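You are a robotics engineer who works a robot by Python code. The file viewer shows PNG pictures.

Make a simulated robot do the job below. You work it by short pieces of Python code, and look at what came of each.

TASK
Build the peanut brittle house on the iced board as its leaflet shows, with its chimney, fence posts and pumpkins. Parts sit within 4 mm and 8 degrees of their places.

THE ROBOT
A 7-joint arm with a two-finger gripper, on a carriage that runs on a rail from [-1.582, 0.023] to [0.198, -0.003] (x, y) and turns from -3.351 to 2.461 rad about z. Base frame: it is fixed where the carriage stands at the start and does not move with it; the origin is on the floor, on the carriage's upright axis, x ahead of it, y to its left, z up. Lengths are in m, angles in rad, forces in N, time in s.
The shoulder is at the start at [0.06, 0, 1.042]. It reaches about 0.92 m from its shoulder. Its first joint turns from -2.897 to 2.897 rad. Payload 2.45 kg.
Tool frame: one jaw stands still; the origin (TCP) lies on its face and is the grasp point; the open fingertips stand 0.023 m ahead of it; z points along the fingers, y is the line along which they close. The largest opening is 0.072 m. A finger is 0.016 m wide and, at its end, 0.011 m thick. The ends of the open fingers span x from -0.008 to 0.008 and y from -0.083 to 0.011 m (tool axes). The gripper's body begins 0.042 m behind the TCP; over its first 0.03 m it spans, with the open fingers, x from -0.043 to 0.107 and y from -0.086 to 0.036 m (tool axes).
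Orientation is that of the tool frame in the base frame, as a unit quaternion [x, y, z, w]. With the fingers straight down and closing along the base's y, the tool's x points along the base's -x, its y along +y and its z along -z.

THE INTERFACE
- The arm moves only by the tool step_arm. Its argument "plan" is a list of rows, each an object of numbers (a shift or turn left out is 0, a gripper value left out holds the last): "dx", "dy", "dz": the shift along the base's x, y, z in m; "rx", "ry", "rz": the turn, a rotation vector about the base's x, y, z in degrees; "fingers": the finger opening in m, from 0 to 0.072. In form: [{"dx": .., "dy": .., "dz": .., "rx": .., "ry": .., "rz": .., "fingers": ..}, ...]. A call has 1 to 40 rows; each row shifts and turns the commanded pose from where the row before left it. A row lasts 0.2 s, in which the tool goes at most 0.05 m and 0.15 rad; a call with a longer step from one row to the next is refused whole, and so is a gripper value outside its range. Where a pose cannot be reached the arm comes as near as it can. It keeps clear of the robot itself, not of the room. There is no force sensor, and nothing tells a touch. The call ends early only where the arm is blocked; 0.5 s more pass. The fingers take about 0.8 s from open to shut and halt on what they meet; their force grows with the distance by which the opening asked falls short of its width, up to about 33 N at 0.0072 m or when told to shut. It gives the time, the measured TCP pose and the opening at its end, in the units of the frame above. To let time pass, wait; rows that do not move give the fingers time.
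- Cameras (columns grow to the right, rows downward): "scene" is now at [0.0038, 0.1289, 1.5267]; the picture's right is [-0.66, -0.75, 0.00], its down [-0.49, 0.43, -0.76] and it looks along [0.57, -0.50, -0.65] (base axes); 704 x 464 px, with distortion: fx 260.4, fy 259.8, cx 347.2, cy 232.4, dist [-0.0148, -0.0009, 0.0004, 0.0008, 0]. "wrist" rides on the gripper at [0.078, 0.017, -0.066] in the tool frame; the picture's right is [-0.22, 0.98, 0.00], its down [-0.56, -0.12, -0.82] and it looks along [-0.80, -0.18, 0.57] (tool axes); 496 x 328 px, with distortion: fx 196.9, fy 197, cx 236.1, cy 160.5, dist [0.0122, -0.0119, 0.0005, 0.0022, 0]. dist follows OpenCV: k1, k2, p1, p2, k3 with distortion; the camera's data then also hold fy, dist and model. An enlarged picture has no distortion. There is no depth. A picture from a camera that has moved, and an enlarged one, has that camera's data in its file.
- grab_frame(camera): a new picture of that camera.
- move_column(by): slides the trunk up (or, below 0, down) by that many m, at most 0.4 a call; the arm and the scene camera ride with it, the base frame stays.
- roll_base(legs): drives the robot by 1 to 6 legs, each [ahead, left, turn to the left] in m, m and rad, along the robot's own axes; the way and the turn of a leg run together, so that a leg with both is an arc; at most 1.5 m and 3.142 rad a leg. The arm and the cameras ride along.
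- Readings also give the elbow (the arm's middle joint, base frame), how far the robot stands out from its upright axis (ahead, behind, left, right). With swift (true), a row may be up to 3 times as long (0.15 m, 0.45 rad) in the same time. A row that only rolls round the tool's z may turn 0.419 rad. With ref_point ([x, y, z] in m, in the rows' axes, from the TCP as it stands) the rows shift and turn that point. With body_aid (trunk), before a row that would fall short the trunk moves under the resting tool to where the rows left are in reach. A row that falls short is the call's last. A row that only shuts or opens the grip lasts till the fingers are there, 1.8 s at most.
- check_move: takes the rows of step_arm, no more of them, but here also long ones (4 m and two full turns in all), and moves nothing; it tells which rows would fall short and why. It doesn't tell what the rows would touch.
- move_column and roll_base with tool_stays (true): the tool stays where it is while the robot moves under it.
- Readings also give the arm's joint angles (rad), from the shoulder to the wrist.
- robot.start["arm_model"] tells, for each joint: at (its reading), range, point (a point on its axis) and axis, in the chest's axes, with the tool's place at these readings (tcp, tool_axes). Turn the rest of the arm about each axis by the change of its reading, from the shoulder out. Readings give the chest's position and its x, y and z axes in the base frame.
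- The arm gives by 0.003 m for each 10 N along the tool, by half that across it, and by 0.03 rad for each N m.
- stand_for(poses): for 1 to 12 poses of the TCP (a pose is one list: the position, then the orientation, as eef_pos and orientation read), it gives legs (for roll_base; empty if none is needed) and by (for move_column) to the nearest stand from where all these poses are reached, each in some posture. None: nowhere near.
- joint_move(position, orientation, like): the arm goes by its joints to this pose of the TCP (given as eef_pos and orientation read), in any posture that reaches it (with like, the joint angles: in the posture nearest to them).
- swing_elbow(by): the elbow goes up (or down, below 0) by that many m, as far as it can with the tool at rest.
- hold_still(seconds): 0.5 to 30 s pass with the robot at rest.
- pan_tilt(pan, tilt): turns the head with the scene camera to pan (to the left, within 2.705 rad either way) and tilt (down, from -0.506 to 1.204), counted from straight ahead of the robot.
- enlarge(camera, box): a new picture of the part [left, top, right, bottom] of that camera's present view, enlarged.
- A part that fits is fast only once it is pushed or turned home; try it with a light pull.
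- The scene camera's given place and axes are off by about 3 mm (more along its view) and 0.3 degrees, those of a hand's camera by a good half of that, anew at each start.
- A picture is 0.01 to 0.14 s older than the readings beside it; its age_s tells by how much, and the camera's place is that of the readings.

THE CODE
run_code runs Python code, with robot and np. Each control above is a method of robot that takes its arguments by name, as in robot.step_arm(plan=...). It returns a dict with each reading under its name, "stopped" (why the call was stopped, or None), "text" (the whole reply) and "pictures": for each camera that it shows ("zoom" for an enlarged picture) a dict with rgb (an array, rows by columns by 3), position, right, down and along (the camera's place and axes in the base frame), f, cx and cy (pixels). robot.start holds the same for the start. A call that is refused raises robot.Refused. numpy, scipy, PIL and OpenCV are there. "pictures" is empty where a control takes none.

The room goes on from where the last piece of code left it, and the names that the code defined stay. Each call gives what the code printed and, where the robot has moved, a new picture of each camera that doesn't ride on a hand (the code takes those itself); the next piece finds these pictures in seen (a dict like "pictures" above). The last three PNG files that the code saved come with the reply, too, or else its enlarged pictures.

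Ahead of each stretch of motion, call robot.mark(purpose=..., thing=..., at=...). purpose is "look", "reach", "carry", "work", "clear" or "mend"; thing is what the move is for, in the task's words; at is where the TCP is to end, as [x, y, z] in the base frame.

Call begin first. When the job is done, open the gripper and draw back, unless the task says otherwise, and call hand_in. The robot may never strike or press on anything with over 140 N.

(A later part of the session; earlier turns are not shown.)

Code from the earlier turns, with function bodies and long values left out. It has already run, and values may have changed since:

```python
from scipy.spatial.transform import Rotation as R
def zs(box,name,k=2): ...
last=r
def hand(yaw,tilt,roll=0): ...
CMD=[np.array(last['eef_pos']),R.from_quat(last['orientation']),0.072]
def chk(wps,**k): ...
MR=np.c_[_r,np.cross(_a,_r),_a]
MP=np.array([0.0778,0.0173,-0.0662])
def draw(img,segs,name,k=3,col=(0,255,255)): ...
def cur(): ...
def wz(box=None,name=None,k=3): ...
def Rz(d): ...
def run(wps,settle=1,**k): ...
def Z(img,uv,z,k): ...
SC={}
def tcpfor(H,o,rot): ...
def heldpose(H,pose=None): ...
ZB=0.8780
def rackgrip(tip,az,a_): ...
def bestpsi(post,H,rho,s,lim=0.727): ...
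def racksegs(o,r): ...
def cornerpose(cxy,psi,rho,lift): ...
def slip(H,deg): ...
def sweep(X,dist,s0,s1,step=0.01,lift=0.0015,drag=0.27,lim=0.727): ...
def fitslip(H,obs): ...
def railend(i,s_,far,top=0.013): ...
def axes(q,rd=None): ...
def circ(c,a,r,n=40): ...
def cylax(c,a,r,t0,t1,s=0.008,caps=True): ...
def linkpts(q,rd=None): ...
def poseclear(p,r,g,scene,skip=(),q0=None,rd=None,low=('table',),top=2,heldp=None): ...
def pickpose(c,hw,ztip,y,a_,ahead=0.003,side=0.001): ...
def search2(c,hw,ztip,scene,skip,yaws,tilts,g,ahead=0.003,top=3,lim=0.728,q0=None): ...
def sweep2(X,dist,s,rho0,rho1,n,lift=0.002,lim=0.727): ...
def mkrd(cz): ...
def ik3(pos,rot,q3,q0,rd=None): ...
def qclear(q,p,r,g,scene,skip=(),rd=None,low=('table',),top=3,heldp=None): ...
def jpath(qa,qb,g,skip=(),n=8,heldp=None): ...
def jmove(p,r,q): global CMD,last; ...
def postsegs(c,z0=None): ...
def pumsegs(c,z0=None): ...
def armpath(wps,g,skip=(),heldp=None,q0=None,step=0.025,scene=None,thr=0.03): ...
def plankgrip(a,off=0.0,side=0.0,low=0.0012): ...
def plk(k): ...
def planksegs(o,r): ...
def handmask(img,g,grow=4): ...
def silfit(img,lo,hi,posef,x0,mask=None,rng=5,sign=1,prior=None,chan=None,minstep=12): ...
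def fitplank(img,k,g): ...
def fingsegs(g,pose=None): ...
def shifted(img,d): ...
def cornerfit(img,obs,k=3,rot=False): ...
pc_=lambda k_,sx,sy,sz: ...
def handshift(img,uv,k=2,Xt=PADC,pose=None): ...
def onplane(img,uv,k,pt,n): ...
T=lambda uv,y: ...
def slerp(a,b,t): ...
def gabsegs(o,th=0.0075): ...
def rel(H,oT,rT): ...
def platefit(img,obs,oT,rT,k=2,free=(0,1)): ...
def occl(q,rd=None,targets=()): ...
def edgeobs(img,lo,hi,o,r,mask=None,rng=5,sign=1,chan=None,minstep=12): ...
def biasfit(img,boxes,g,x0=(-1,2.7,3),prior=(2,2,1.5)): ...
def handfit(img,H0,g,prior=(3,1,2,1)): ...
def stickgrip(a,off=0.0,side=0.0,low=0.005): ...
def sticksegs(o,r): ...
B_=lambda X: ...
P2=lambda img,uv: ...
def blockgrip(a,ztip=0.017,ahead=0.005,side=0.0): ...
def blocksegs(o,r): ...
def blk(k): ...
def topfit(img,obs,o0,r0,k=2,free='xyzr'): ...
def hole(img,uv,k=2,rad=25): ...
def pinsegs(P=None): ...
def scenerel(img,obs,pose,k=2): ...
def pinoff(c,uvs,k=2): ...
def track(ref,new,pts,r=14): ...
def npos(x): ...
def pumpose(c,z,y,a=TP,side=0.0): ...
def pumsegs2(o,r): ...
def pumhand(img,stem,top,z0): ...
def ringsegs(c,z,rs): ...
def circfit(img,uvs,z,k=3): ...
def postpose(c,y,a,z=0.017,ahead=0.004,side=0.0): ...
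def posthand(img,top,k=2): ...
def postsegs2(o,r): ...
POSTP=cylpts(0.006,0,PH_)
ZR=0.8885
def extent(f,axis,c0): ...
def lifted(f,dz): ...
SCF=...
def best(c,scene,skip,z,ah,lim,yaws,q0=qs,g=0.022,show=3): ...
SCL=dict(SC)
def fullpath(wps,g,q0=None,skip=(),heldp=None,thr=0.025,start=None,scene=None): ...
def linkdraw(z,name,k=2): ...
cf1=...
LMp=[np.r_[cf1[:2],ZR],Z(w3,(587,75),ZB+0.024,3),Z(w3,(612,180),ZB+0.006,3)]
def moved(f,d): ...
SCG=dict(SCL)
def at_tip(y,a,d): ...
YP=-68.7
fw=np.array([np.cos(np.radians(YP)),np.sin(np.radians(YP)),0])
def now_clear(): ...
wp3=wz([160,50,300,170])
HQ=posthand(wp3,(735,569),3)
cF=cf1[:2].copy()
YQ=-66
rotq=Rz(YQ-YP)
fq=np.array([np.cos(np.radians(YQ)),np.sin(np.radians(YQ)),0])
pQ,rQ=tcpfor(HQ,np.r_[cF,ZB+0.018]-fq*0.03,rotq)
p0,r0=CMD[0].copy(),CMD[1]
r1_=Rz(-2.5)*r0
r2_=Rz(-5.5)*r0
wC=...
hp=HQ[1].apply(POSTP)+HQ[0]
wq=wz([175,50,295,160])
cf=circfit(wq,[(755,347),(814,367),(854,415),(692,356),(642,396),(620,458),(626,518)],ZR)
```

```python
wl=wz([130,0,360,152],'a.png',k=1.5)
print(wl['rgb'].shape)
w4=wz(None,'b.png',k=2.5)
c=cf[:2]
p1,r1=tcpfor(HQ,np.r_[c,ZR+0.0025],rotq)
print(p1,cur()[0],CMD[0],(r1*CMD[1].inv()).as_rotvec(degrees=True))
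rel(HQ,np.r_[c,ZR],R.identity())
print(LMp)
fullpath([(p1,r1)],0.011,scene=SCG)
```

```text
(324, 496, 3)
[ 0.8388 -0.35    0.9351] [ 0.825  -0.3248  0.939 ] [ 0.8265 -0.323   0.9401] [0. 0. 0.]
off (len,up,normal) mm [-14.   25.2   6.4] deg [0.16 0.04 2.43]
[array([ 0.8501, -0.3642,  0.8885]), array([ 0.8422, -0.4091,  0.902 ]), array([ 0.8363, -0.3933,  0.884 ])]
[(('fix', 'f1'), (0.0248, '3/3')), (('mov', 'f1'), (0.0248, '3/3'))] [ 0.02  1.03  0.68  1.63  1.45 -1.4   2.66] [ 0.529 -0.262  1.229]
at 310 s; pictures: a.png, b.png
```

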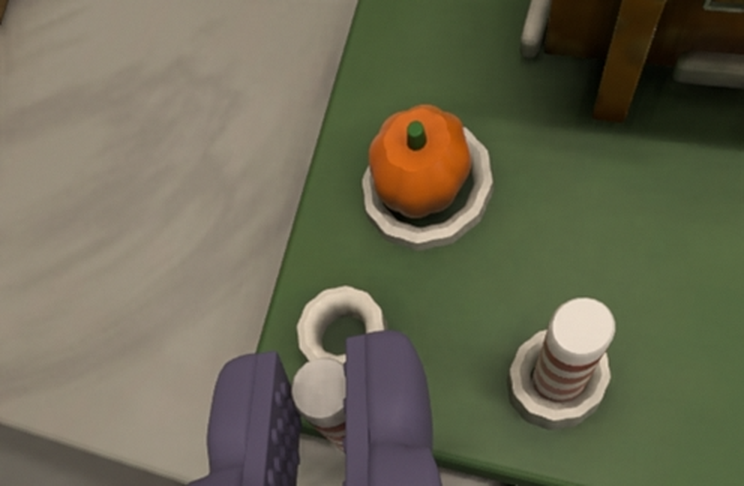

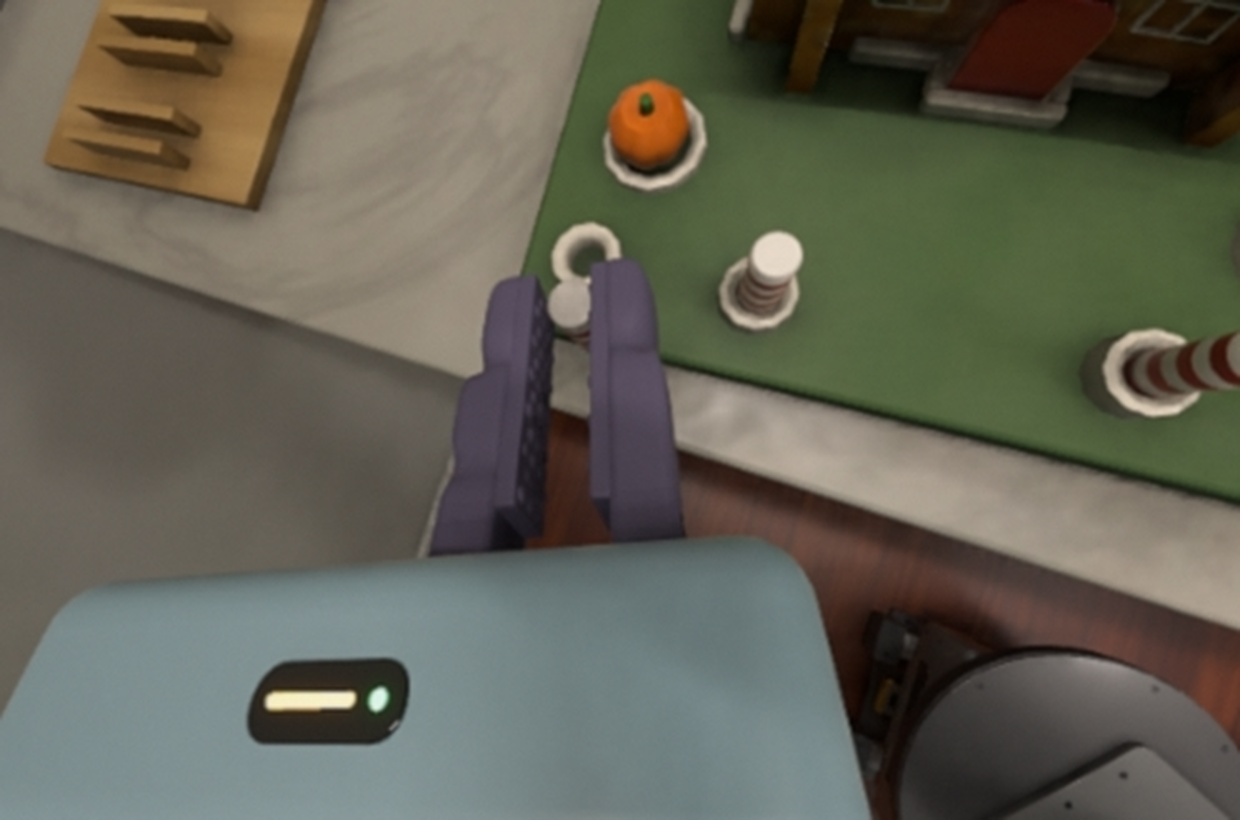

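```python
LMq=[Z(wl,(581,326),0.917,1.5),Z(wl,(416,130),0.902,1.5),Z(wl,(420,240),0.884,1.5),Z(wl,(562,418),ZR,1.5)]
print(np.round(LMq,4))
robot.mark(purpose='carry',thing='fence post',at=[float(p1[0]),float(p1[1]),float(p1[2]-0.010)])
run([(p1+[0.001,0.0,0.001],r1,None,0.014)])
wn=wz([130,0,360,152],'a.png',k=3)
print(cur()[0]-CMD[0], last['finger_gap'])
d=track(wl,wn,LMq,r=24);print('track',d)
rel(HQ,np.r_[c,ZR],R.identity())
```

```text
[[ 0.7958 -0.3649  0.917 ]
 [ 0.8424 -0.4082  0.902 ]
 [ 0.8381 -0.3923  0.884 ]
 [ 0.7925 -0.3551  0.8885]]
t 310.5 pos [ 0.839  -0.3531  0.9355] err mm [-0.9 -3.2 -0.6] rot err deg [ 0.21  0.02 -0.3 ] gap 0.0108 q [0.021, 1.028, 0.67, 1.623, 1.454, -1.393, 2.653] elbow [0.5298, -0.2637, 1.2294] chest z 1.0461
[-0.0009 -0.0032 -0.0006] 0.0108
    [-0.33  1.79] 0.93
    [0.01 1.13] 0.98
track [-0.0002  0.0015  0.    ]
off (len,up,normal) mm [ 0.  -3.1  2.9] deg [0.21 0.01 2.4 ]
at 311 s; pictures: scene, a.png
```

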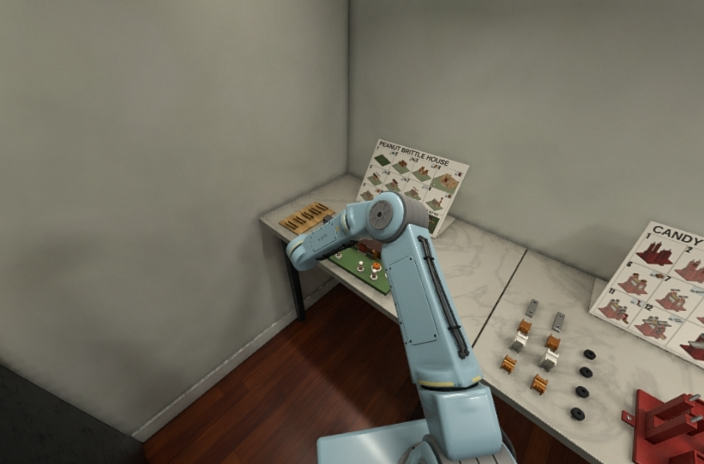

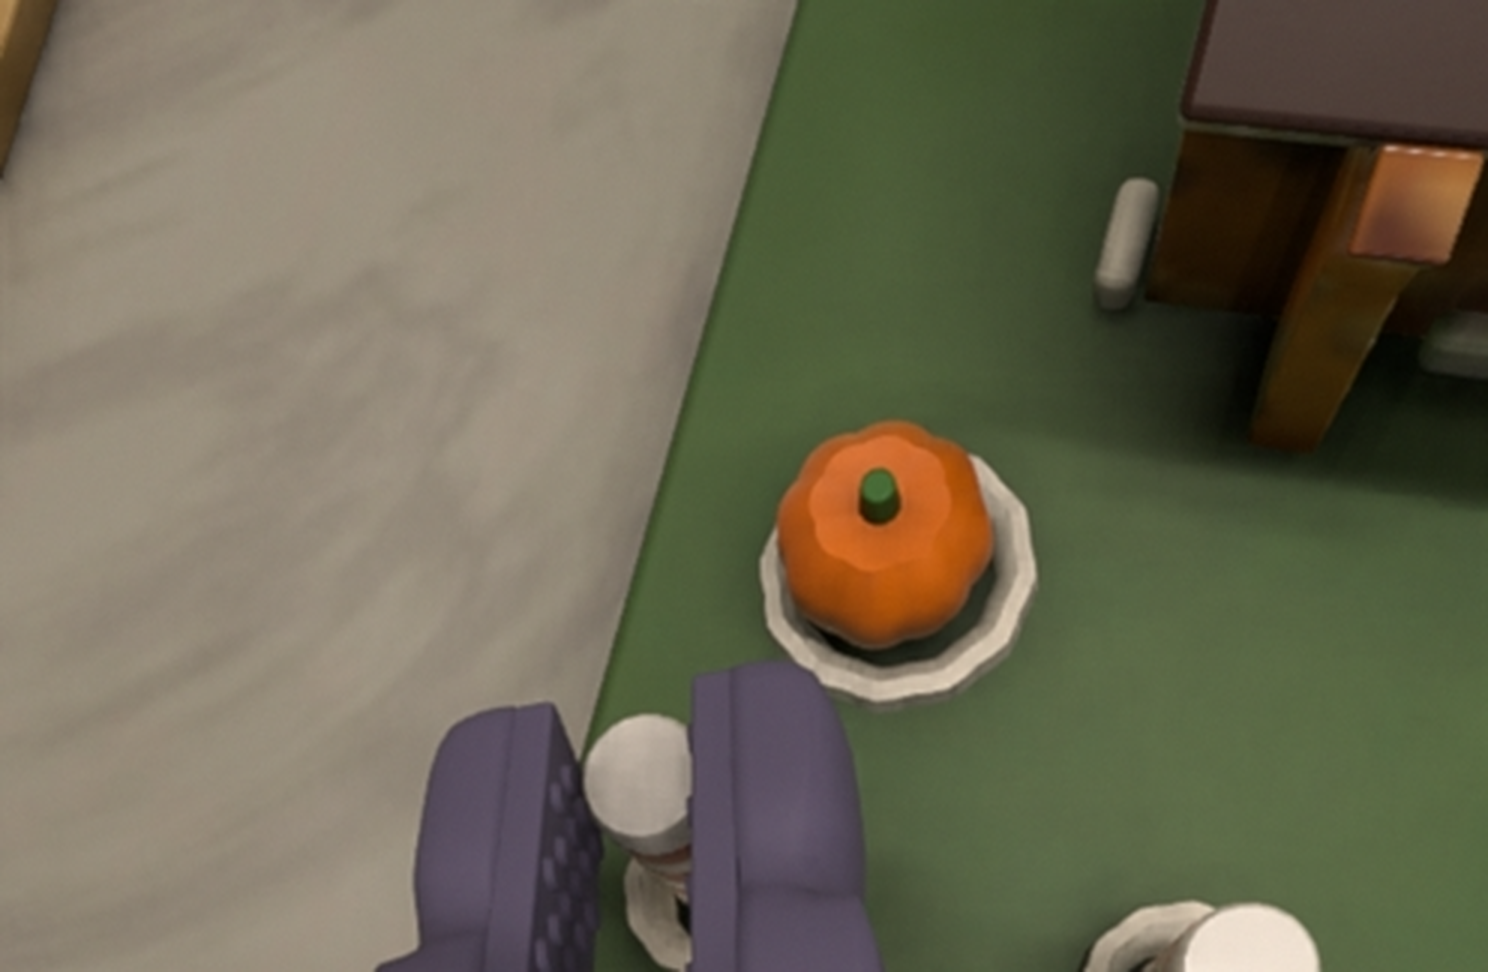

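```python
wq2=wz([190,90,300,165],'b.png',k=3)
```

```text
at 311 s; pictures: b.png
```

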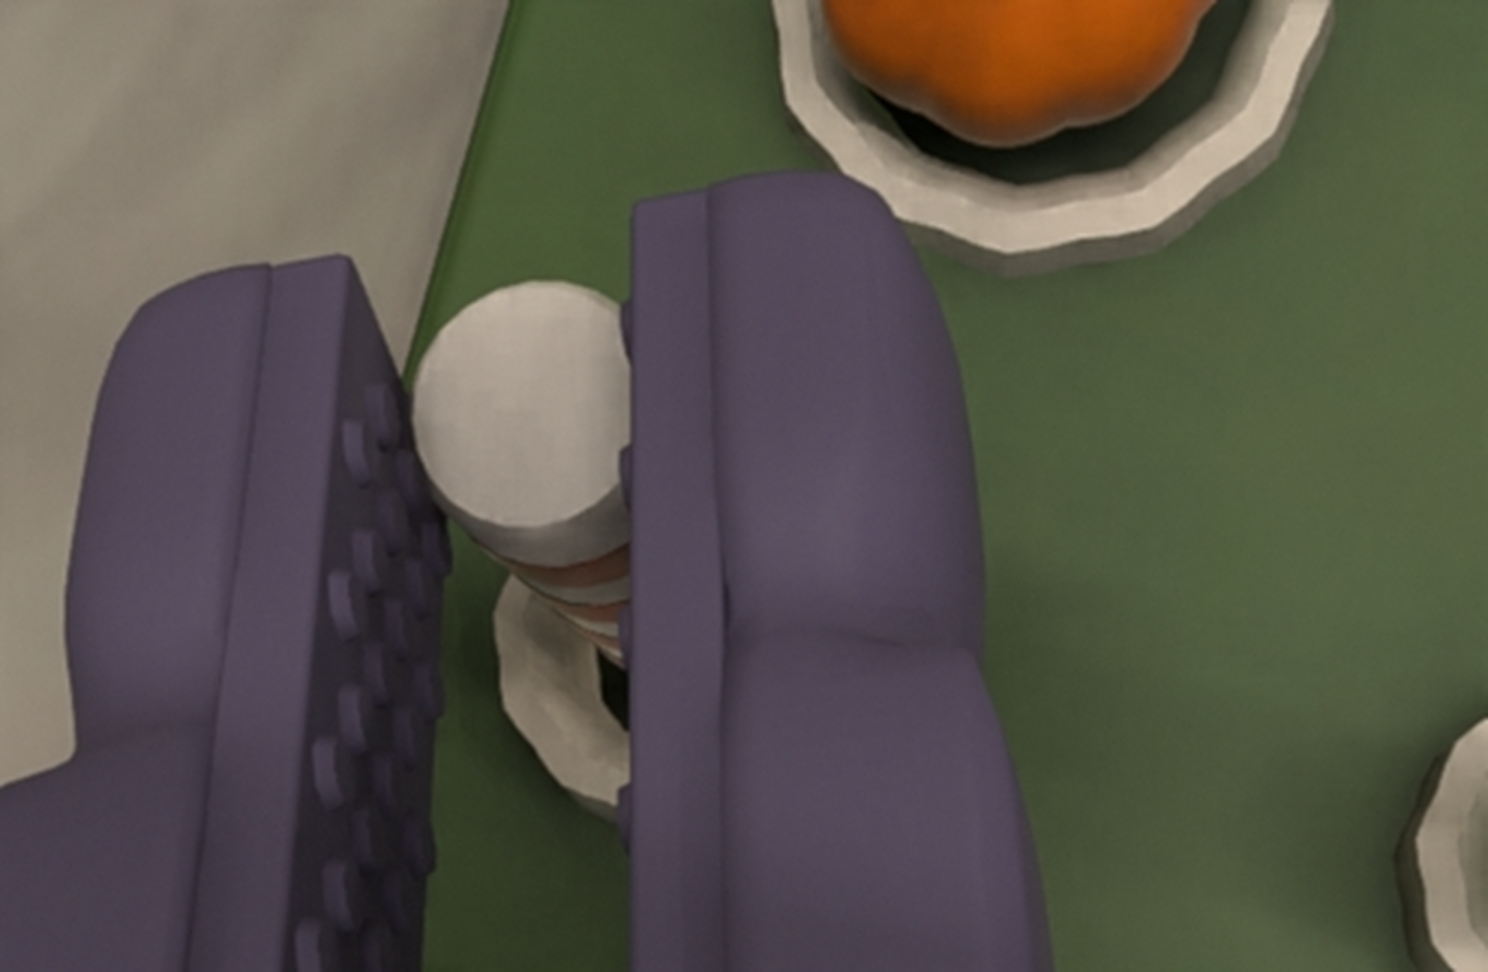

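```python
o_,r_=heldpose(HQ)
cc=c-d[:2]
draw(wq2,ringsegs(cc,ZR,[0.0111])+ringsegs(cc,ZB+0.003,[0.0065])+postsegs2(o_,r_),'b.png',k=3)
X=np.array([Z(wq2,uv,ZR,3)[:2] for uv in [(495,620),(503,705),(556,780),(512,575)]])
print(np.linalg.norm(X-cc,axis=1), X-cc)
print(o_[:2]-cc)
```

```text
[0.0109 0.0114 0.0117 0.0103] [[ 0.0105  0.0028]
 [ 0.0085  0.0076]
 [ 0.004   0.011 ]
 [ 0.0103 -0.    ]]
[-0.0002 -0.0016]
at 311 s; pictures: b.png
```

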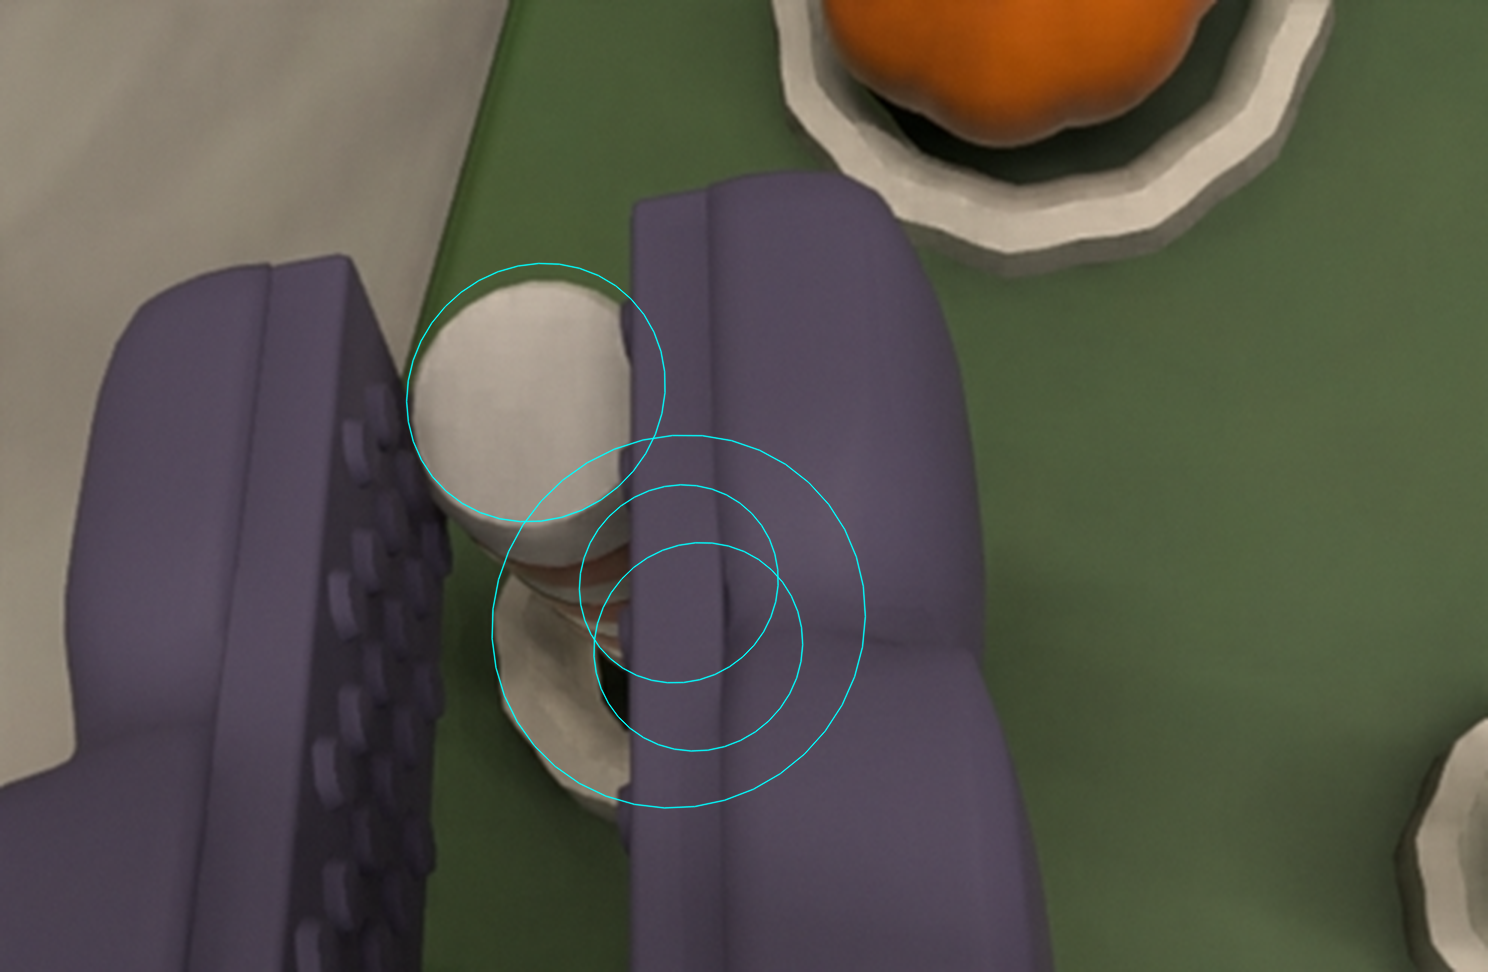

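```python
run([(CMD[0]+[0.0,0.0008,-0.003],CMD[1],None,0.004)])
wn2=wz([130,0,360,152])
d2=track(wl,wn2,LMq,r=24);print('track',d2)
rel(HQ,np.r_[c-d2[:2],ZR],R.identity())
wq3=wz([190,90,300,165])
o_,r_=heldpose(HQ);cc=c-d2[:2]
draw(wq3,ringsegs(cc,ZR,[0.0111])+ringsegs(cc,ZB+0.003,[0.0065])+postsegs2(o_,r_),'b.png',k=3)
```

```text
t 311.0 pos [ 0.8393 -0.3511  0.9322] err mm [-0.6 -1.9 -0.8] rot err deg [ 0.22  0.   -0.19] gap 0.0108 q [0.017, 1.031, 0.667, 1.627, 1.45, -1.395, 2.663] elbow [0.5301, -0.2595, 1.231] chest z 1.0461
    [-0.56  1.24] 0.95
    [-0.29  0.7 ] 0.99
track [-0.0005  0.001   0.    ]
off (len,up,normal) mm [-0.1  0.  -0.4] deg [ 0.22 -0.    2.51]
at 311 s; pictures: scene, b.png
```

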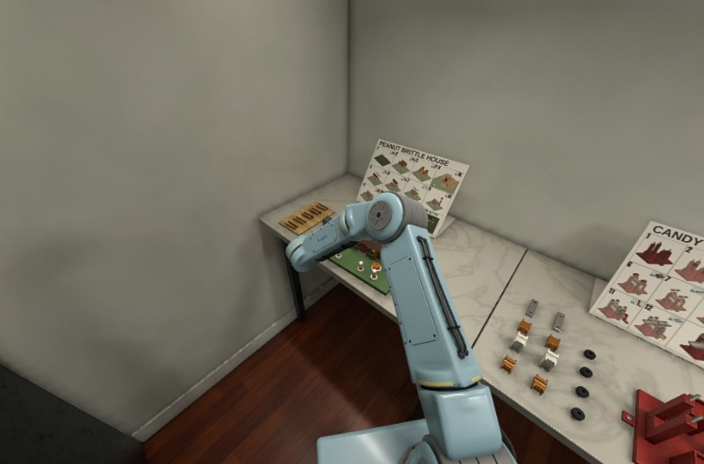

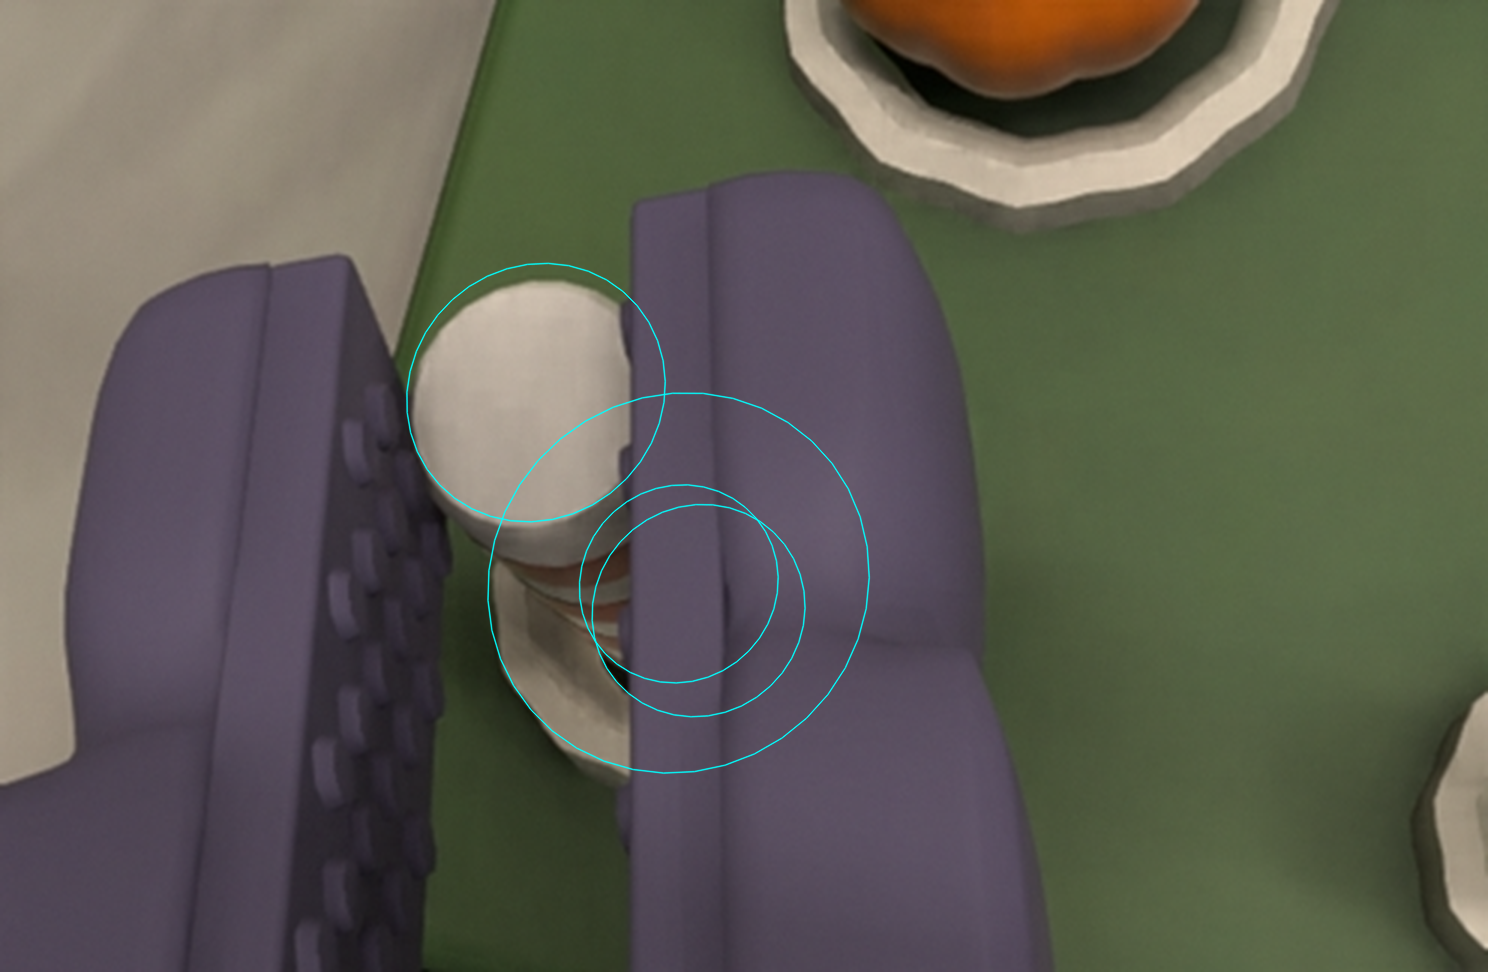

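```python
run([(CMD[0]+[0.0,-0.0002,-0.0072],CMD[1],None,0.004)])
wn3=wz([130,0,360,152])
try:
    d3=track(wl,wn3,LMq,r=24);print('track',d3)
except Exception as e: print(e); d3=d2
rel(HQ,np.r_[c-d2[:2],ZB],R.identity())
wq4=wz([190,90,300,165])
o_,r_=heldpose(HQ);cc=c-d2[:2]
draw(wq4,ringsegs(cc,ZR,[0.0111])+postsegs2(o_,r_),'b.png',k=3)
```

```text
t 311.7 pos [ 0.8384 -0.3507  0.9251] err mm [-1.4 -1.3 -0.7] rot err deg [ 0.14 -0.14 -0.23] gap 0.0108 q [0.012, 1.042, 0.658, 1.628, 1.44, -1.398, 2.681] elbow [0.533, -0.2576, 1.2235] chest z 1.0462
    [-0.17  1.42] 0.96
    [-0.04  0.97] 0.99
track [-0.0001  0.0012  0.    ]
off (len,up,normal) mm [-0.8  0.3  3.1] deg [ 0.14 -0.14  2.47]
at 312 s; pictures: scene, b.png
```

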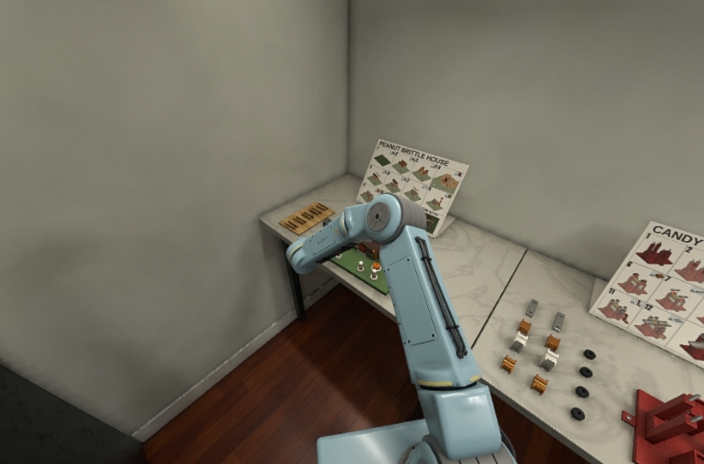

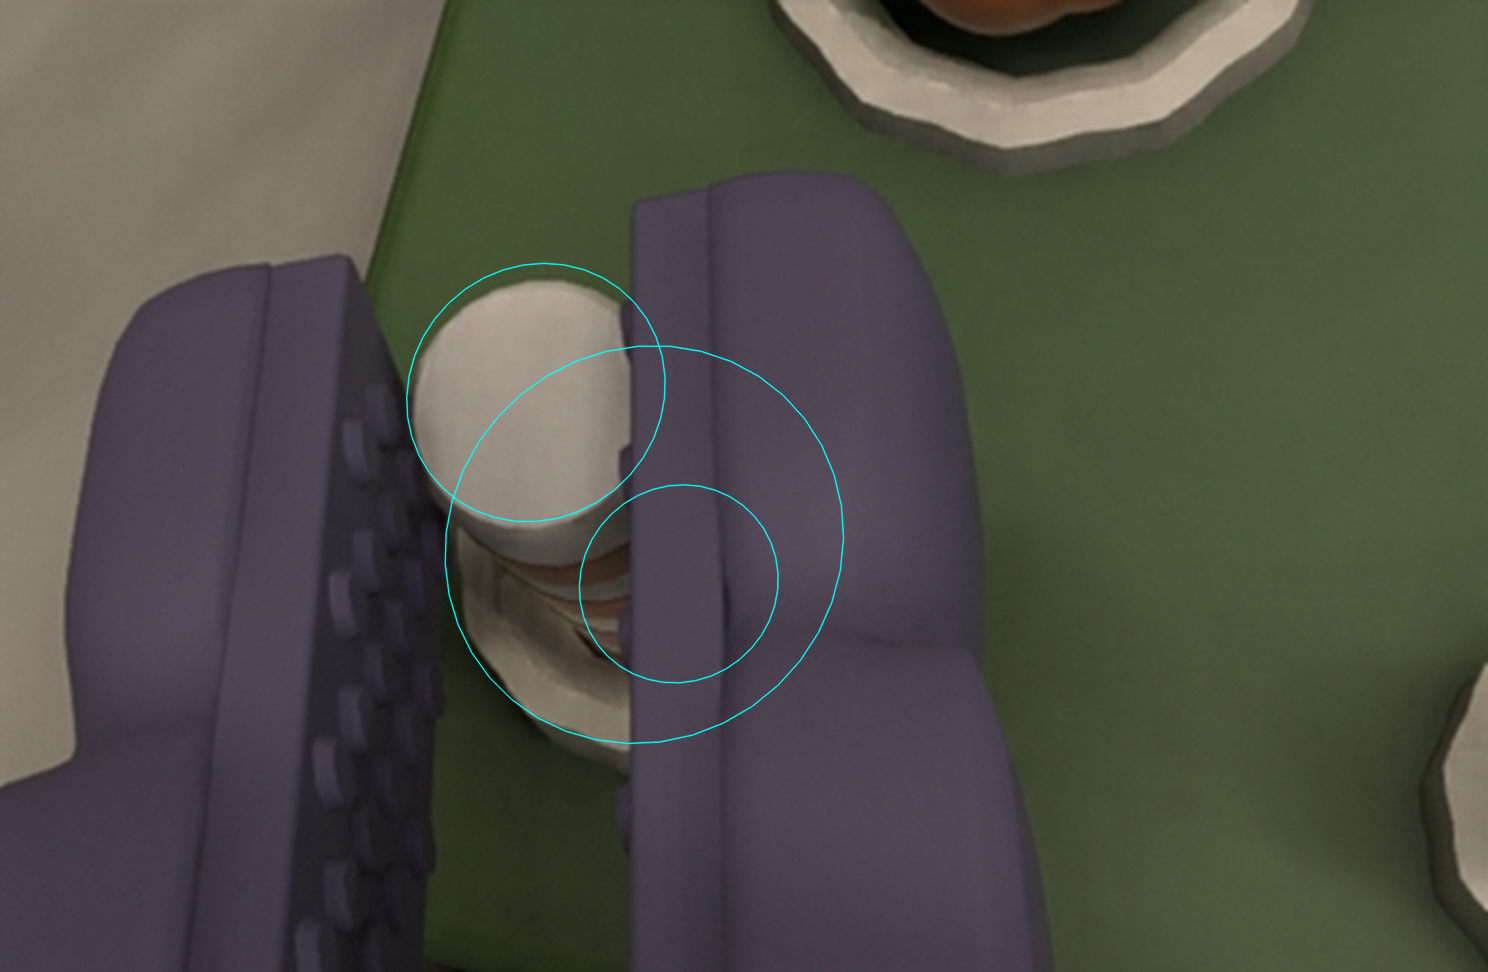

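```python
p0=CMD[0]+[0,0,-0.0012];r0=CMD[1];ey=r0.apply([0,1,0]);ez=r0.apply([0,0,1])
wA=[(p0,r0,0.024),(p0,r0),(p0+ey*0.003+[0,0,0.002],r0),(p0+ey*0.005-ez*0.012+[0,0,0.024],r0,None,0.02)]
print((hand(-66,28).inv()*r0).as_rotvec(degrees=True))
for tgt,az,tl in [((0.76,-0.30,1.04),-85,18),((0.70,-0.30,1.04),-80,18),((0.62,-0.33,1.04),-60,18)]:
    rr=hand(az,tl)
    wps=wA+[(p0+ey*0.005-ez*0.03+[0,0,0.06],r0,0.05),(np.array(tgt),rr,0.072)]
    q=fullpath(wps,0.011,scene=SCG)
    print('cam',np.round(np.array(tgt)+rr.apply(MP),3),np.round((rr.as_matrix()@MR).T[2],2))
```

```text
[-0.1388 -0.3028 -0.0592]
[(('fix', 'f1'), (0.0144, '1/17')), (('mov', 'f1'), (0.017, '1/17'))] [-0.16  0.76  0.52  1.81  1.93 -1.77  2.98] [ 0.511 -0.178  1.318]
cam [ 0.739 -0.263  1.134] [ 0.2  -0.28 -0.94]
[(('fix', 'f1'), (0.0144, '1/22')), (('mov', 'f1'), (0.017, '1/22'))] [-0.53  0.58 -0.05  2.08  1.75 -1.29  3.  ] [ 0.49  -0.085  1.365]
cam [ 0.676 -0.265  1.134] [ 0.23 -0.26 -0.94]
[(('fix', 'f1'), (0.0144, '1/28')), (('mov', 'f1'), (0.017, '1/28'))] [ 0.63  0.78  1.16  2.45  1.34 -1.85  3.  ] [ 0.346 -0.322  1.323]
cam [ 0.586 -0.305  1.134] [ 0.3  -0.17 -0.94]
at 312 s; pictures: none, as the robot has not moved
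```

```python
for tgt,az,tl in [((0.80,-0.31,1.04),-85,18),((0.78,-0.31,1.04),-95,18),((0.78,-0.32,1.04),-90,28),((0.79,-0.33,1.04),-80,22),((0.78,-0.33,1.04),-95,25),((0.78,-0.31,1.04),-95,10)]:
    rr=hand(az,tl)
    wps=wA+[(p0+ey*0.005-ez*0.025+[0,0,0.06],r0,0.05),(np.array(tgt),rr,0.072)]
    q=fullpath(wps,0.011,scene=SCG)
    print('   cam',np.round(np.array(tgt)+rr.apply(MP),3),np.round((rr.as_matrix()@MR).T[2],2))
```

```text
[(('fix', 'f1'), (0.0144, '1/15')), (('mov', 'f1'), (0.017, '1/15'))] [-0.18  0.83  0.53  1.64  1.92 -1.78  2.89] [ 0.53  -0.183  1.294]
   cam [ 0.779 -0.273  1.134] [ 0.2  -0.28 -0.94]
[(('fix', 'f1'), (0.0144, '1/17')), (('mov', 'f1'), (0.017, '1/17'))] [-0.23  0.83  0.45  1.6   2.12 -1.88  2.97] [ 0.537 -0.17   1.293]
   cam [ 0.766 -0.27   1.134] [ 0.15 -0.31 -0.94]
[(('fix', 'f1'), (0.0144, '1/16')), (('mov', 'f1'), (0.017, '1/16'))] [-0.1   0.8   0.59  1.63  2.05 -1.7   2.79] [ 0.511 -0.198  1.307]
   cam [ 0.763 -0.298  1.14 ] [ 0.18 -0.13 -0.98]
[(('fix', 'f1'), (0.0144, '1/15')), (('mov', 'f1'), (0.017, '1/15'))] [-0.06  0.8   0.61  1.71  1.8  -1.63  2.79] [ 0.505 -0.208  1.306]
   cam [ 0.767 -0.301  1.137] [ 0.22 -0.2  -0.96]
[(('fix', 'f1'), (0.0144, '1/17')), (('mov', 'f1'), (0.017, '1/17'))] [-0.15  0.83  0.53  1.57  2.11 -1.78  2.84] [ 0.523 -0.192  1.297]
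   cam [ 0.765 -0.301  1.138] [ 0.16 -0.2  -0.97]
[(('fix', 'f1'), (0.0144, '1/18')), (('mov', 'f1'), (0.017, '1/18'))] [-0.4   0.84  0.21  1.61  2.11 -1.83  3.  ] [ 0.554 -0.129  1.291]
   cam [ 0.767 -0.257  1.128] [ 0.14 -0.44 -0.89]
at 312 s; pictures: none, as the robot has not moved
```

```python
tgt=np.array((0.78,-0.32,1.07));rr=hand(-88,21)
wps=wA+[(p0+ey*0.005-ez*0.025+[0,0,0.06],r0,0.05),(tgt,rr,0.072)]
q=fullpath(wps,0.011,scene=SCG)
assert q[6]<2.95
robot.mark(purpose='clear',thing='fence post',at=[float(v) for v in tgt])
run(wps)
wf=wz(None,'a.png',k=3)
```

```text
[(('fix', 'f1'), (0.0144, '1/18')), (('mov', 'f1'), (0.017, '1/18'))] [-0.13  0.76  0.56  1.66  2.   -1.75  2.82] [ 0.506 -0.186  1.318]
t 314.4 pos [ 0.7787 -0.322   1.0696] err mm [-1.3 -2.  -0.4] rot err deg [ 0.15 -0.37 -0.05] gap 0.0717 q [-0.12, 0.757, 0.565, 1.662, 1.995, -1.749, 2.824] elbow [0.5063, -0.1896, 1.3179] chest z 1.0457
at 314 s; pictures: scene, a.png
```

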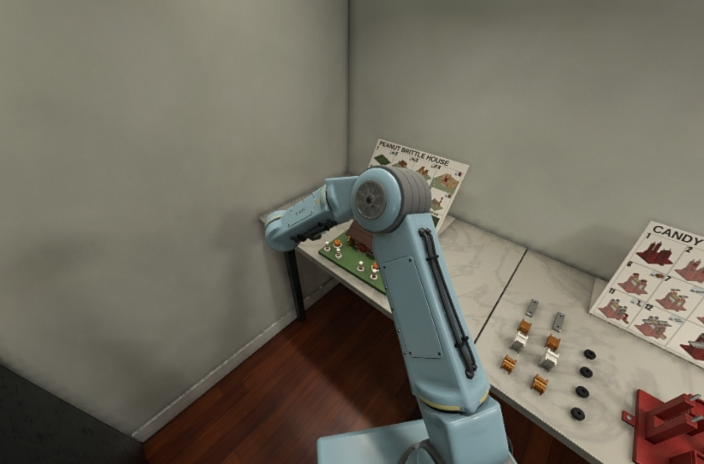

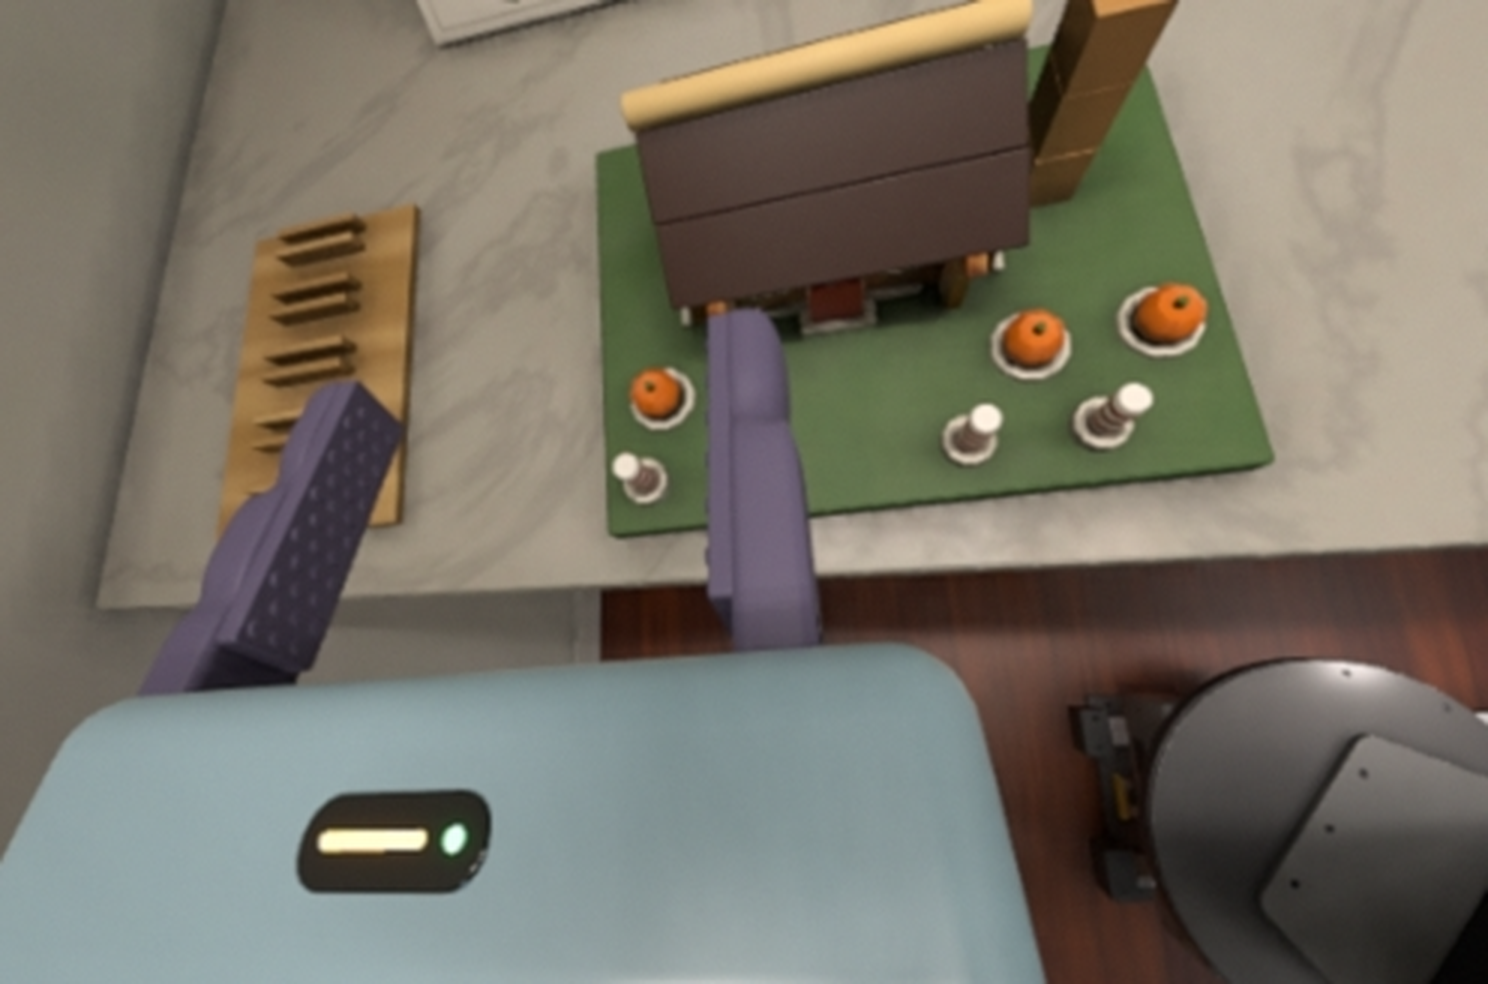

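```python
wa=wz([185,110,260,180],'a.png',k=2)
wb=wz([195,0,405,125],'b.png',k=3)
zs([312,215,402,290],'c.png')
```

```text
at 314 s; pictures: a.png, b.png, c.png
```

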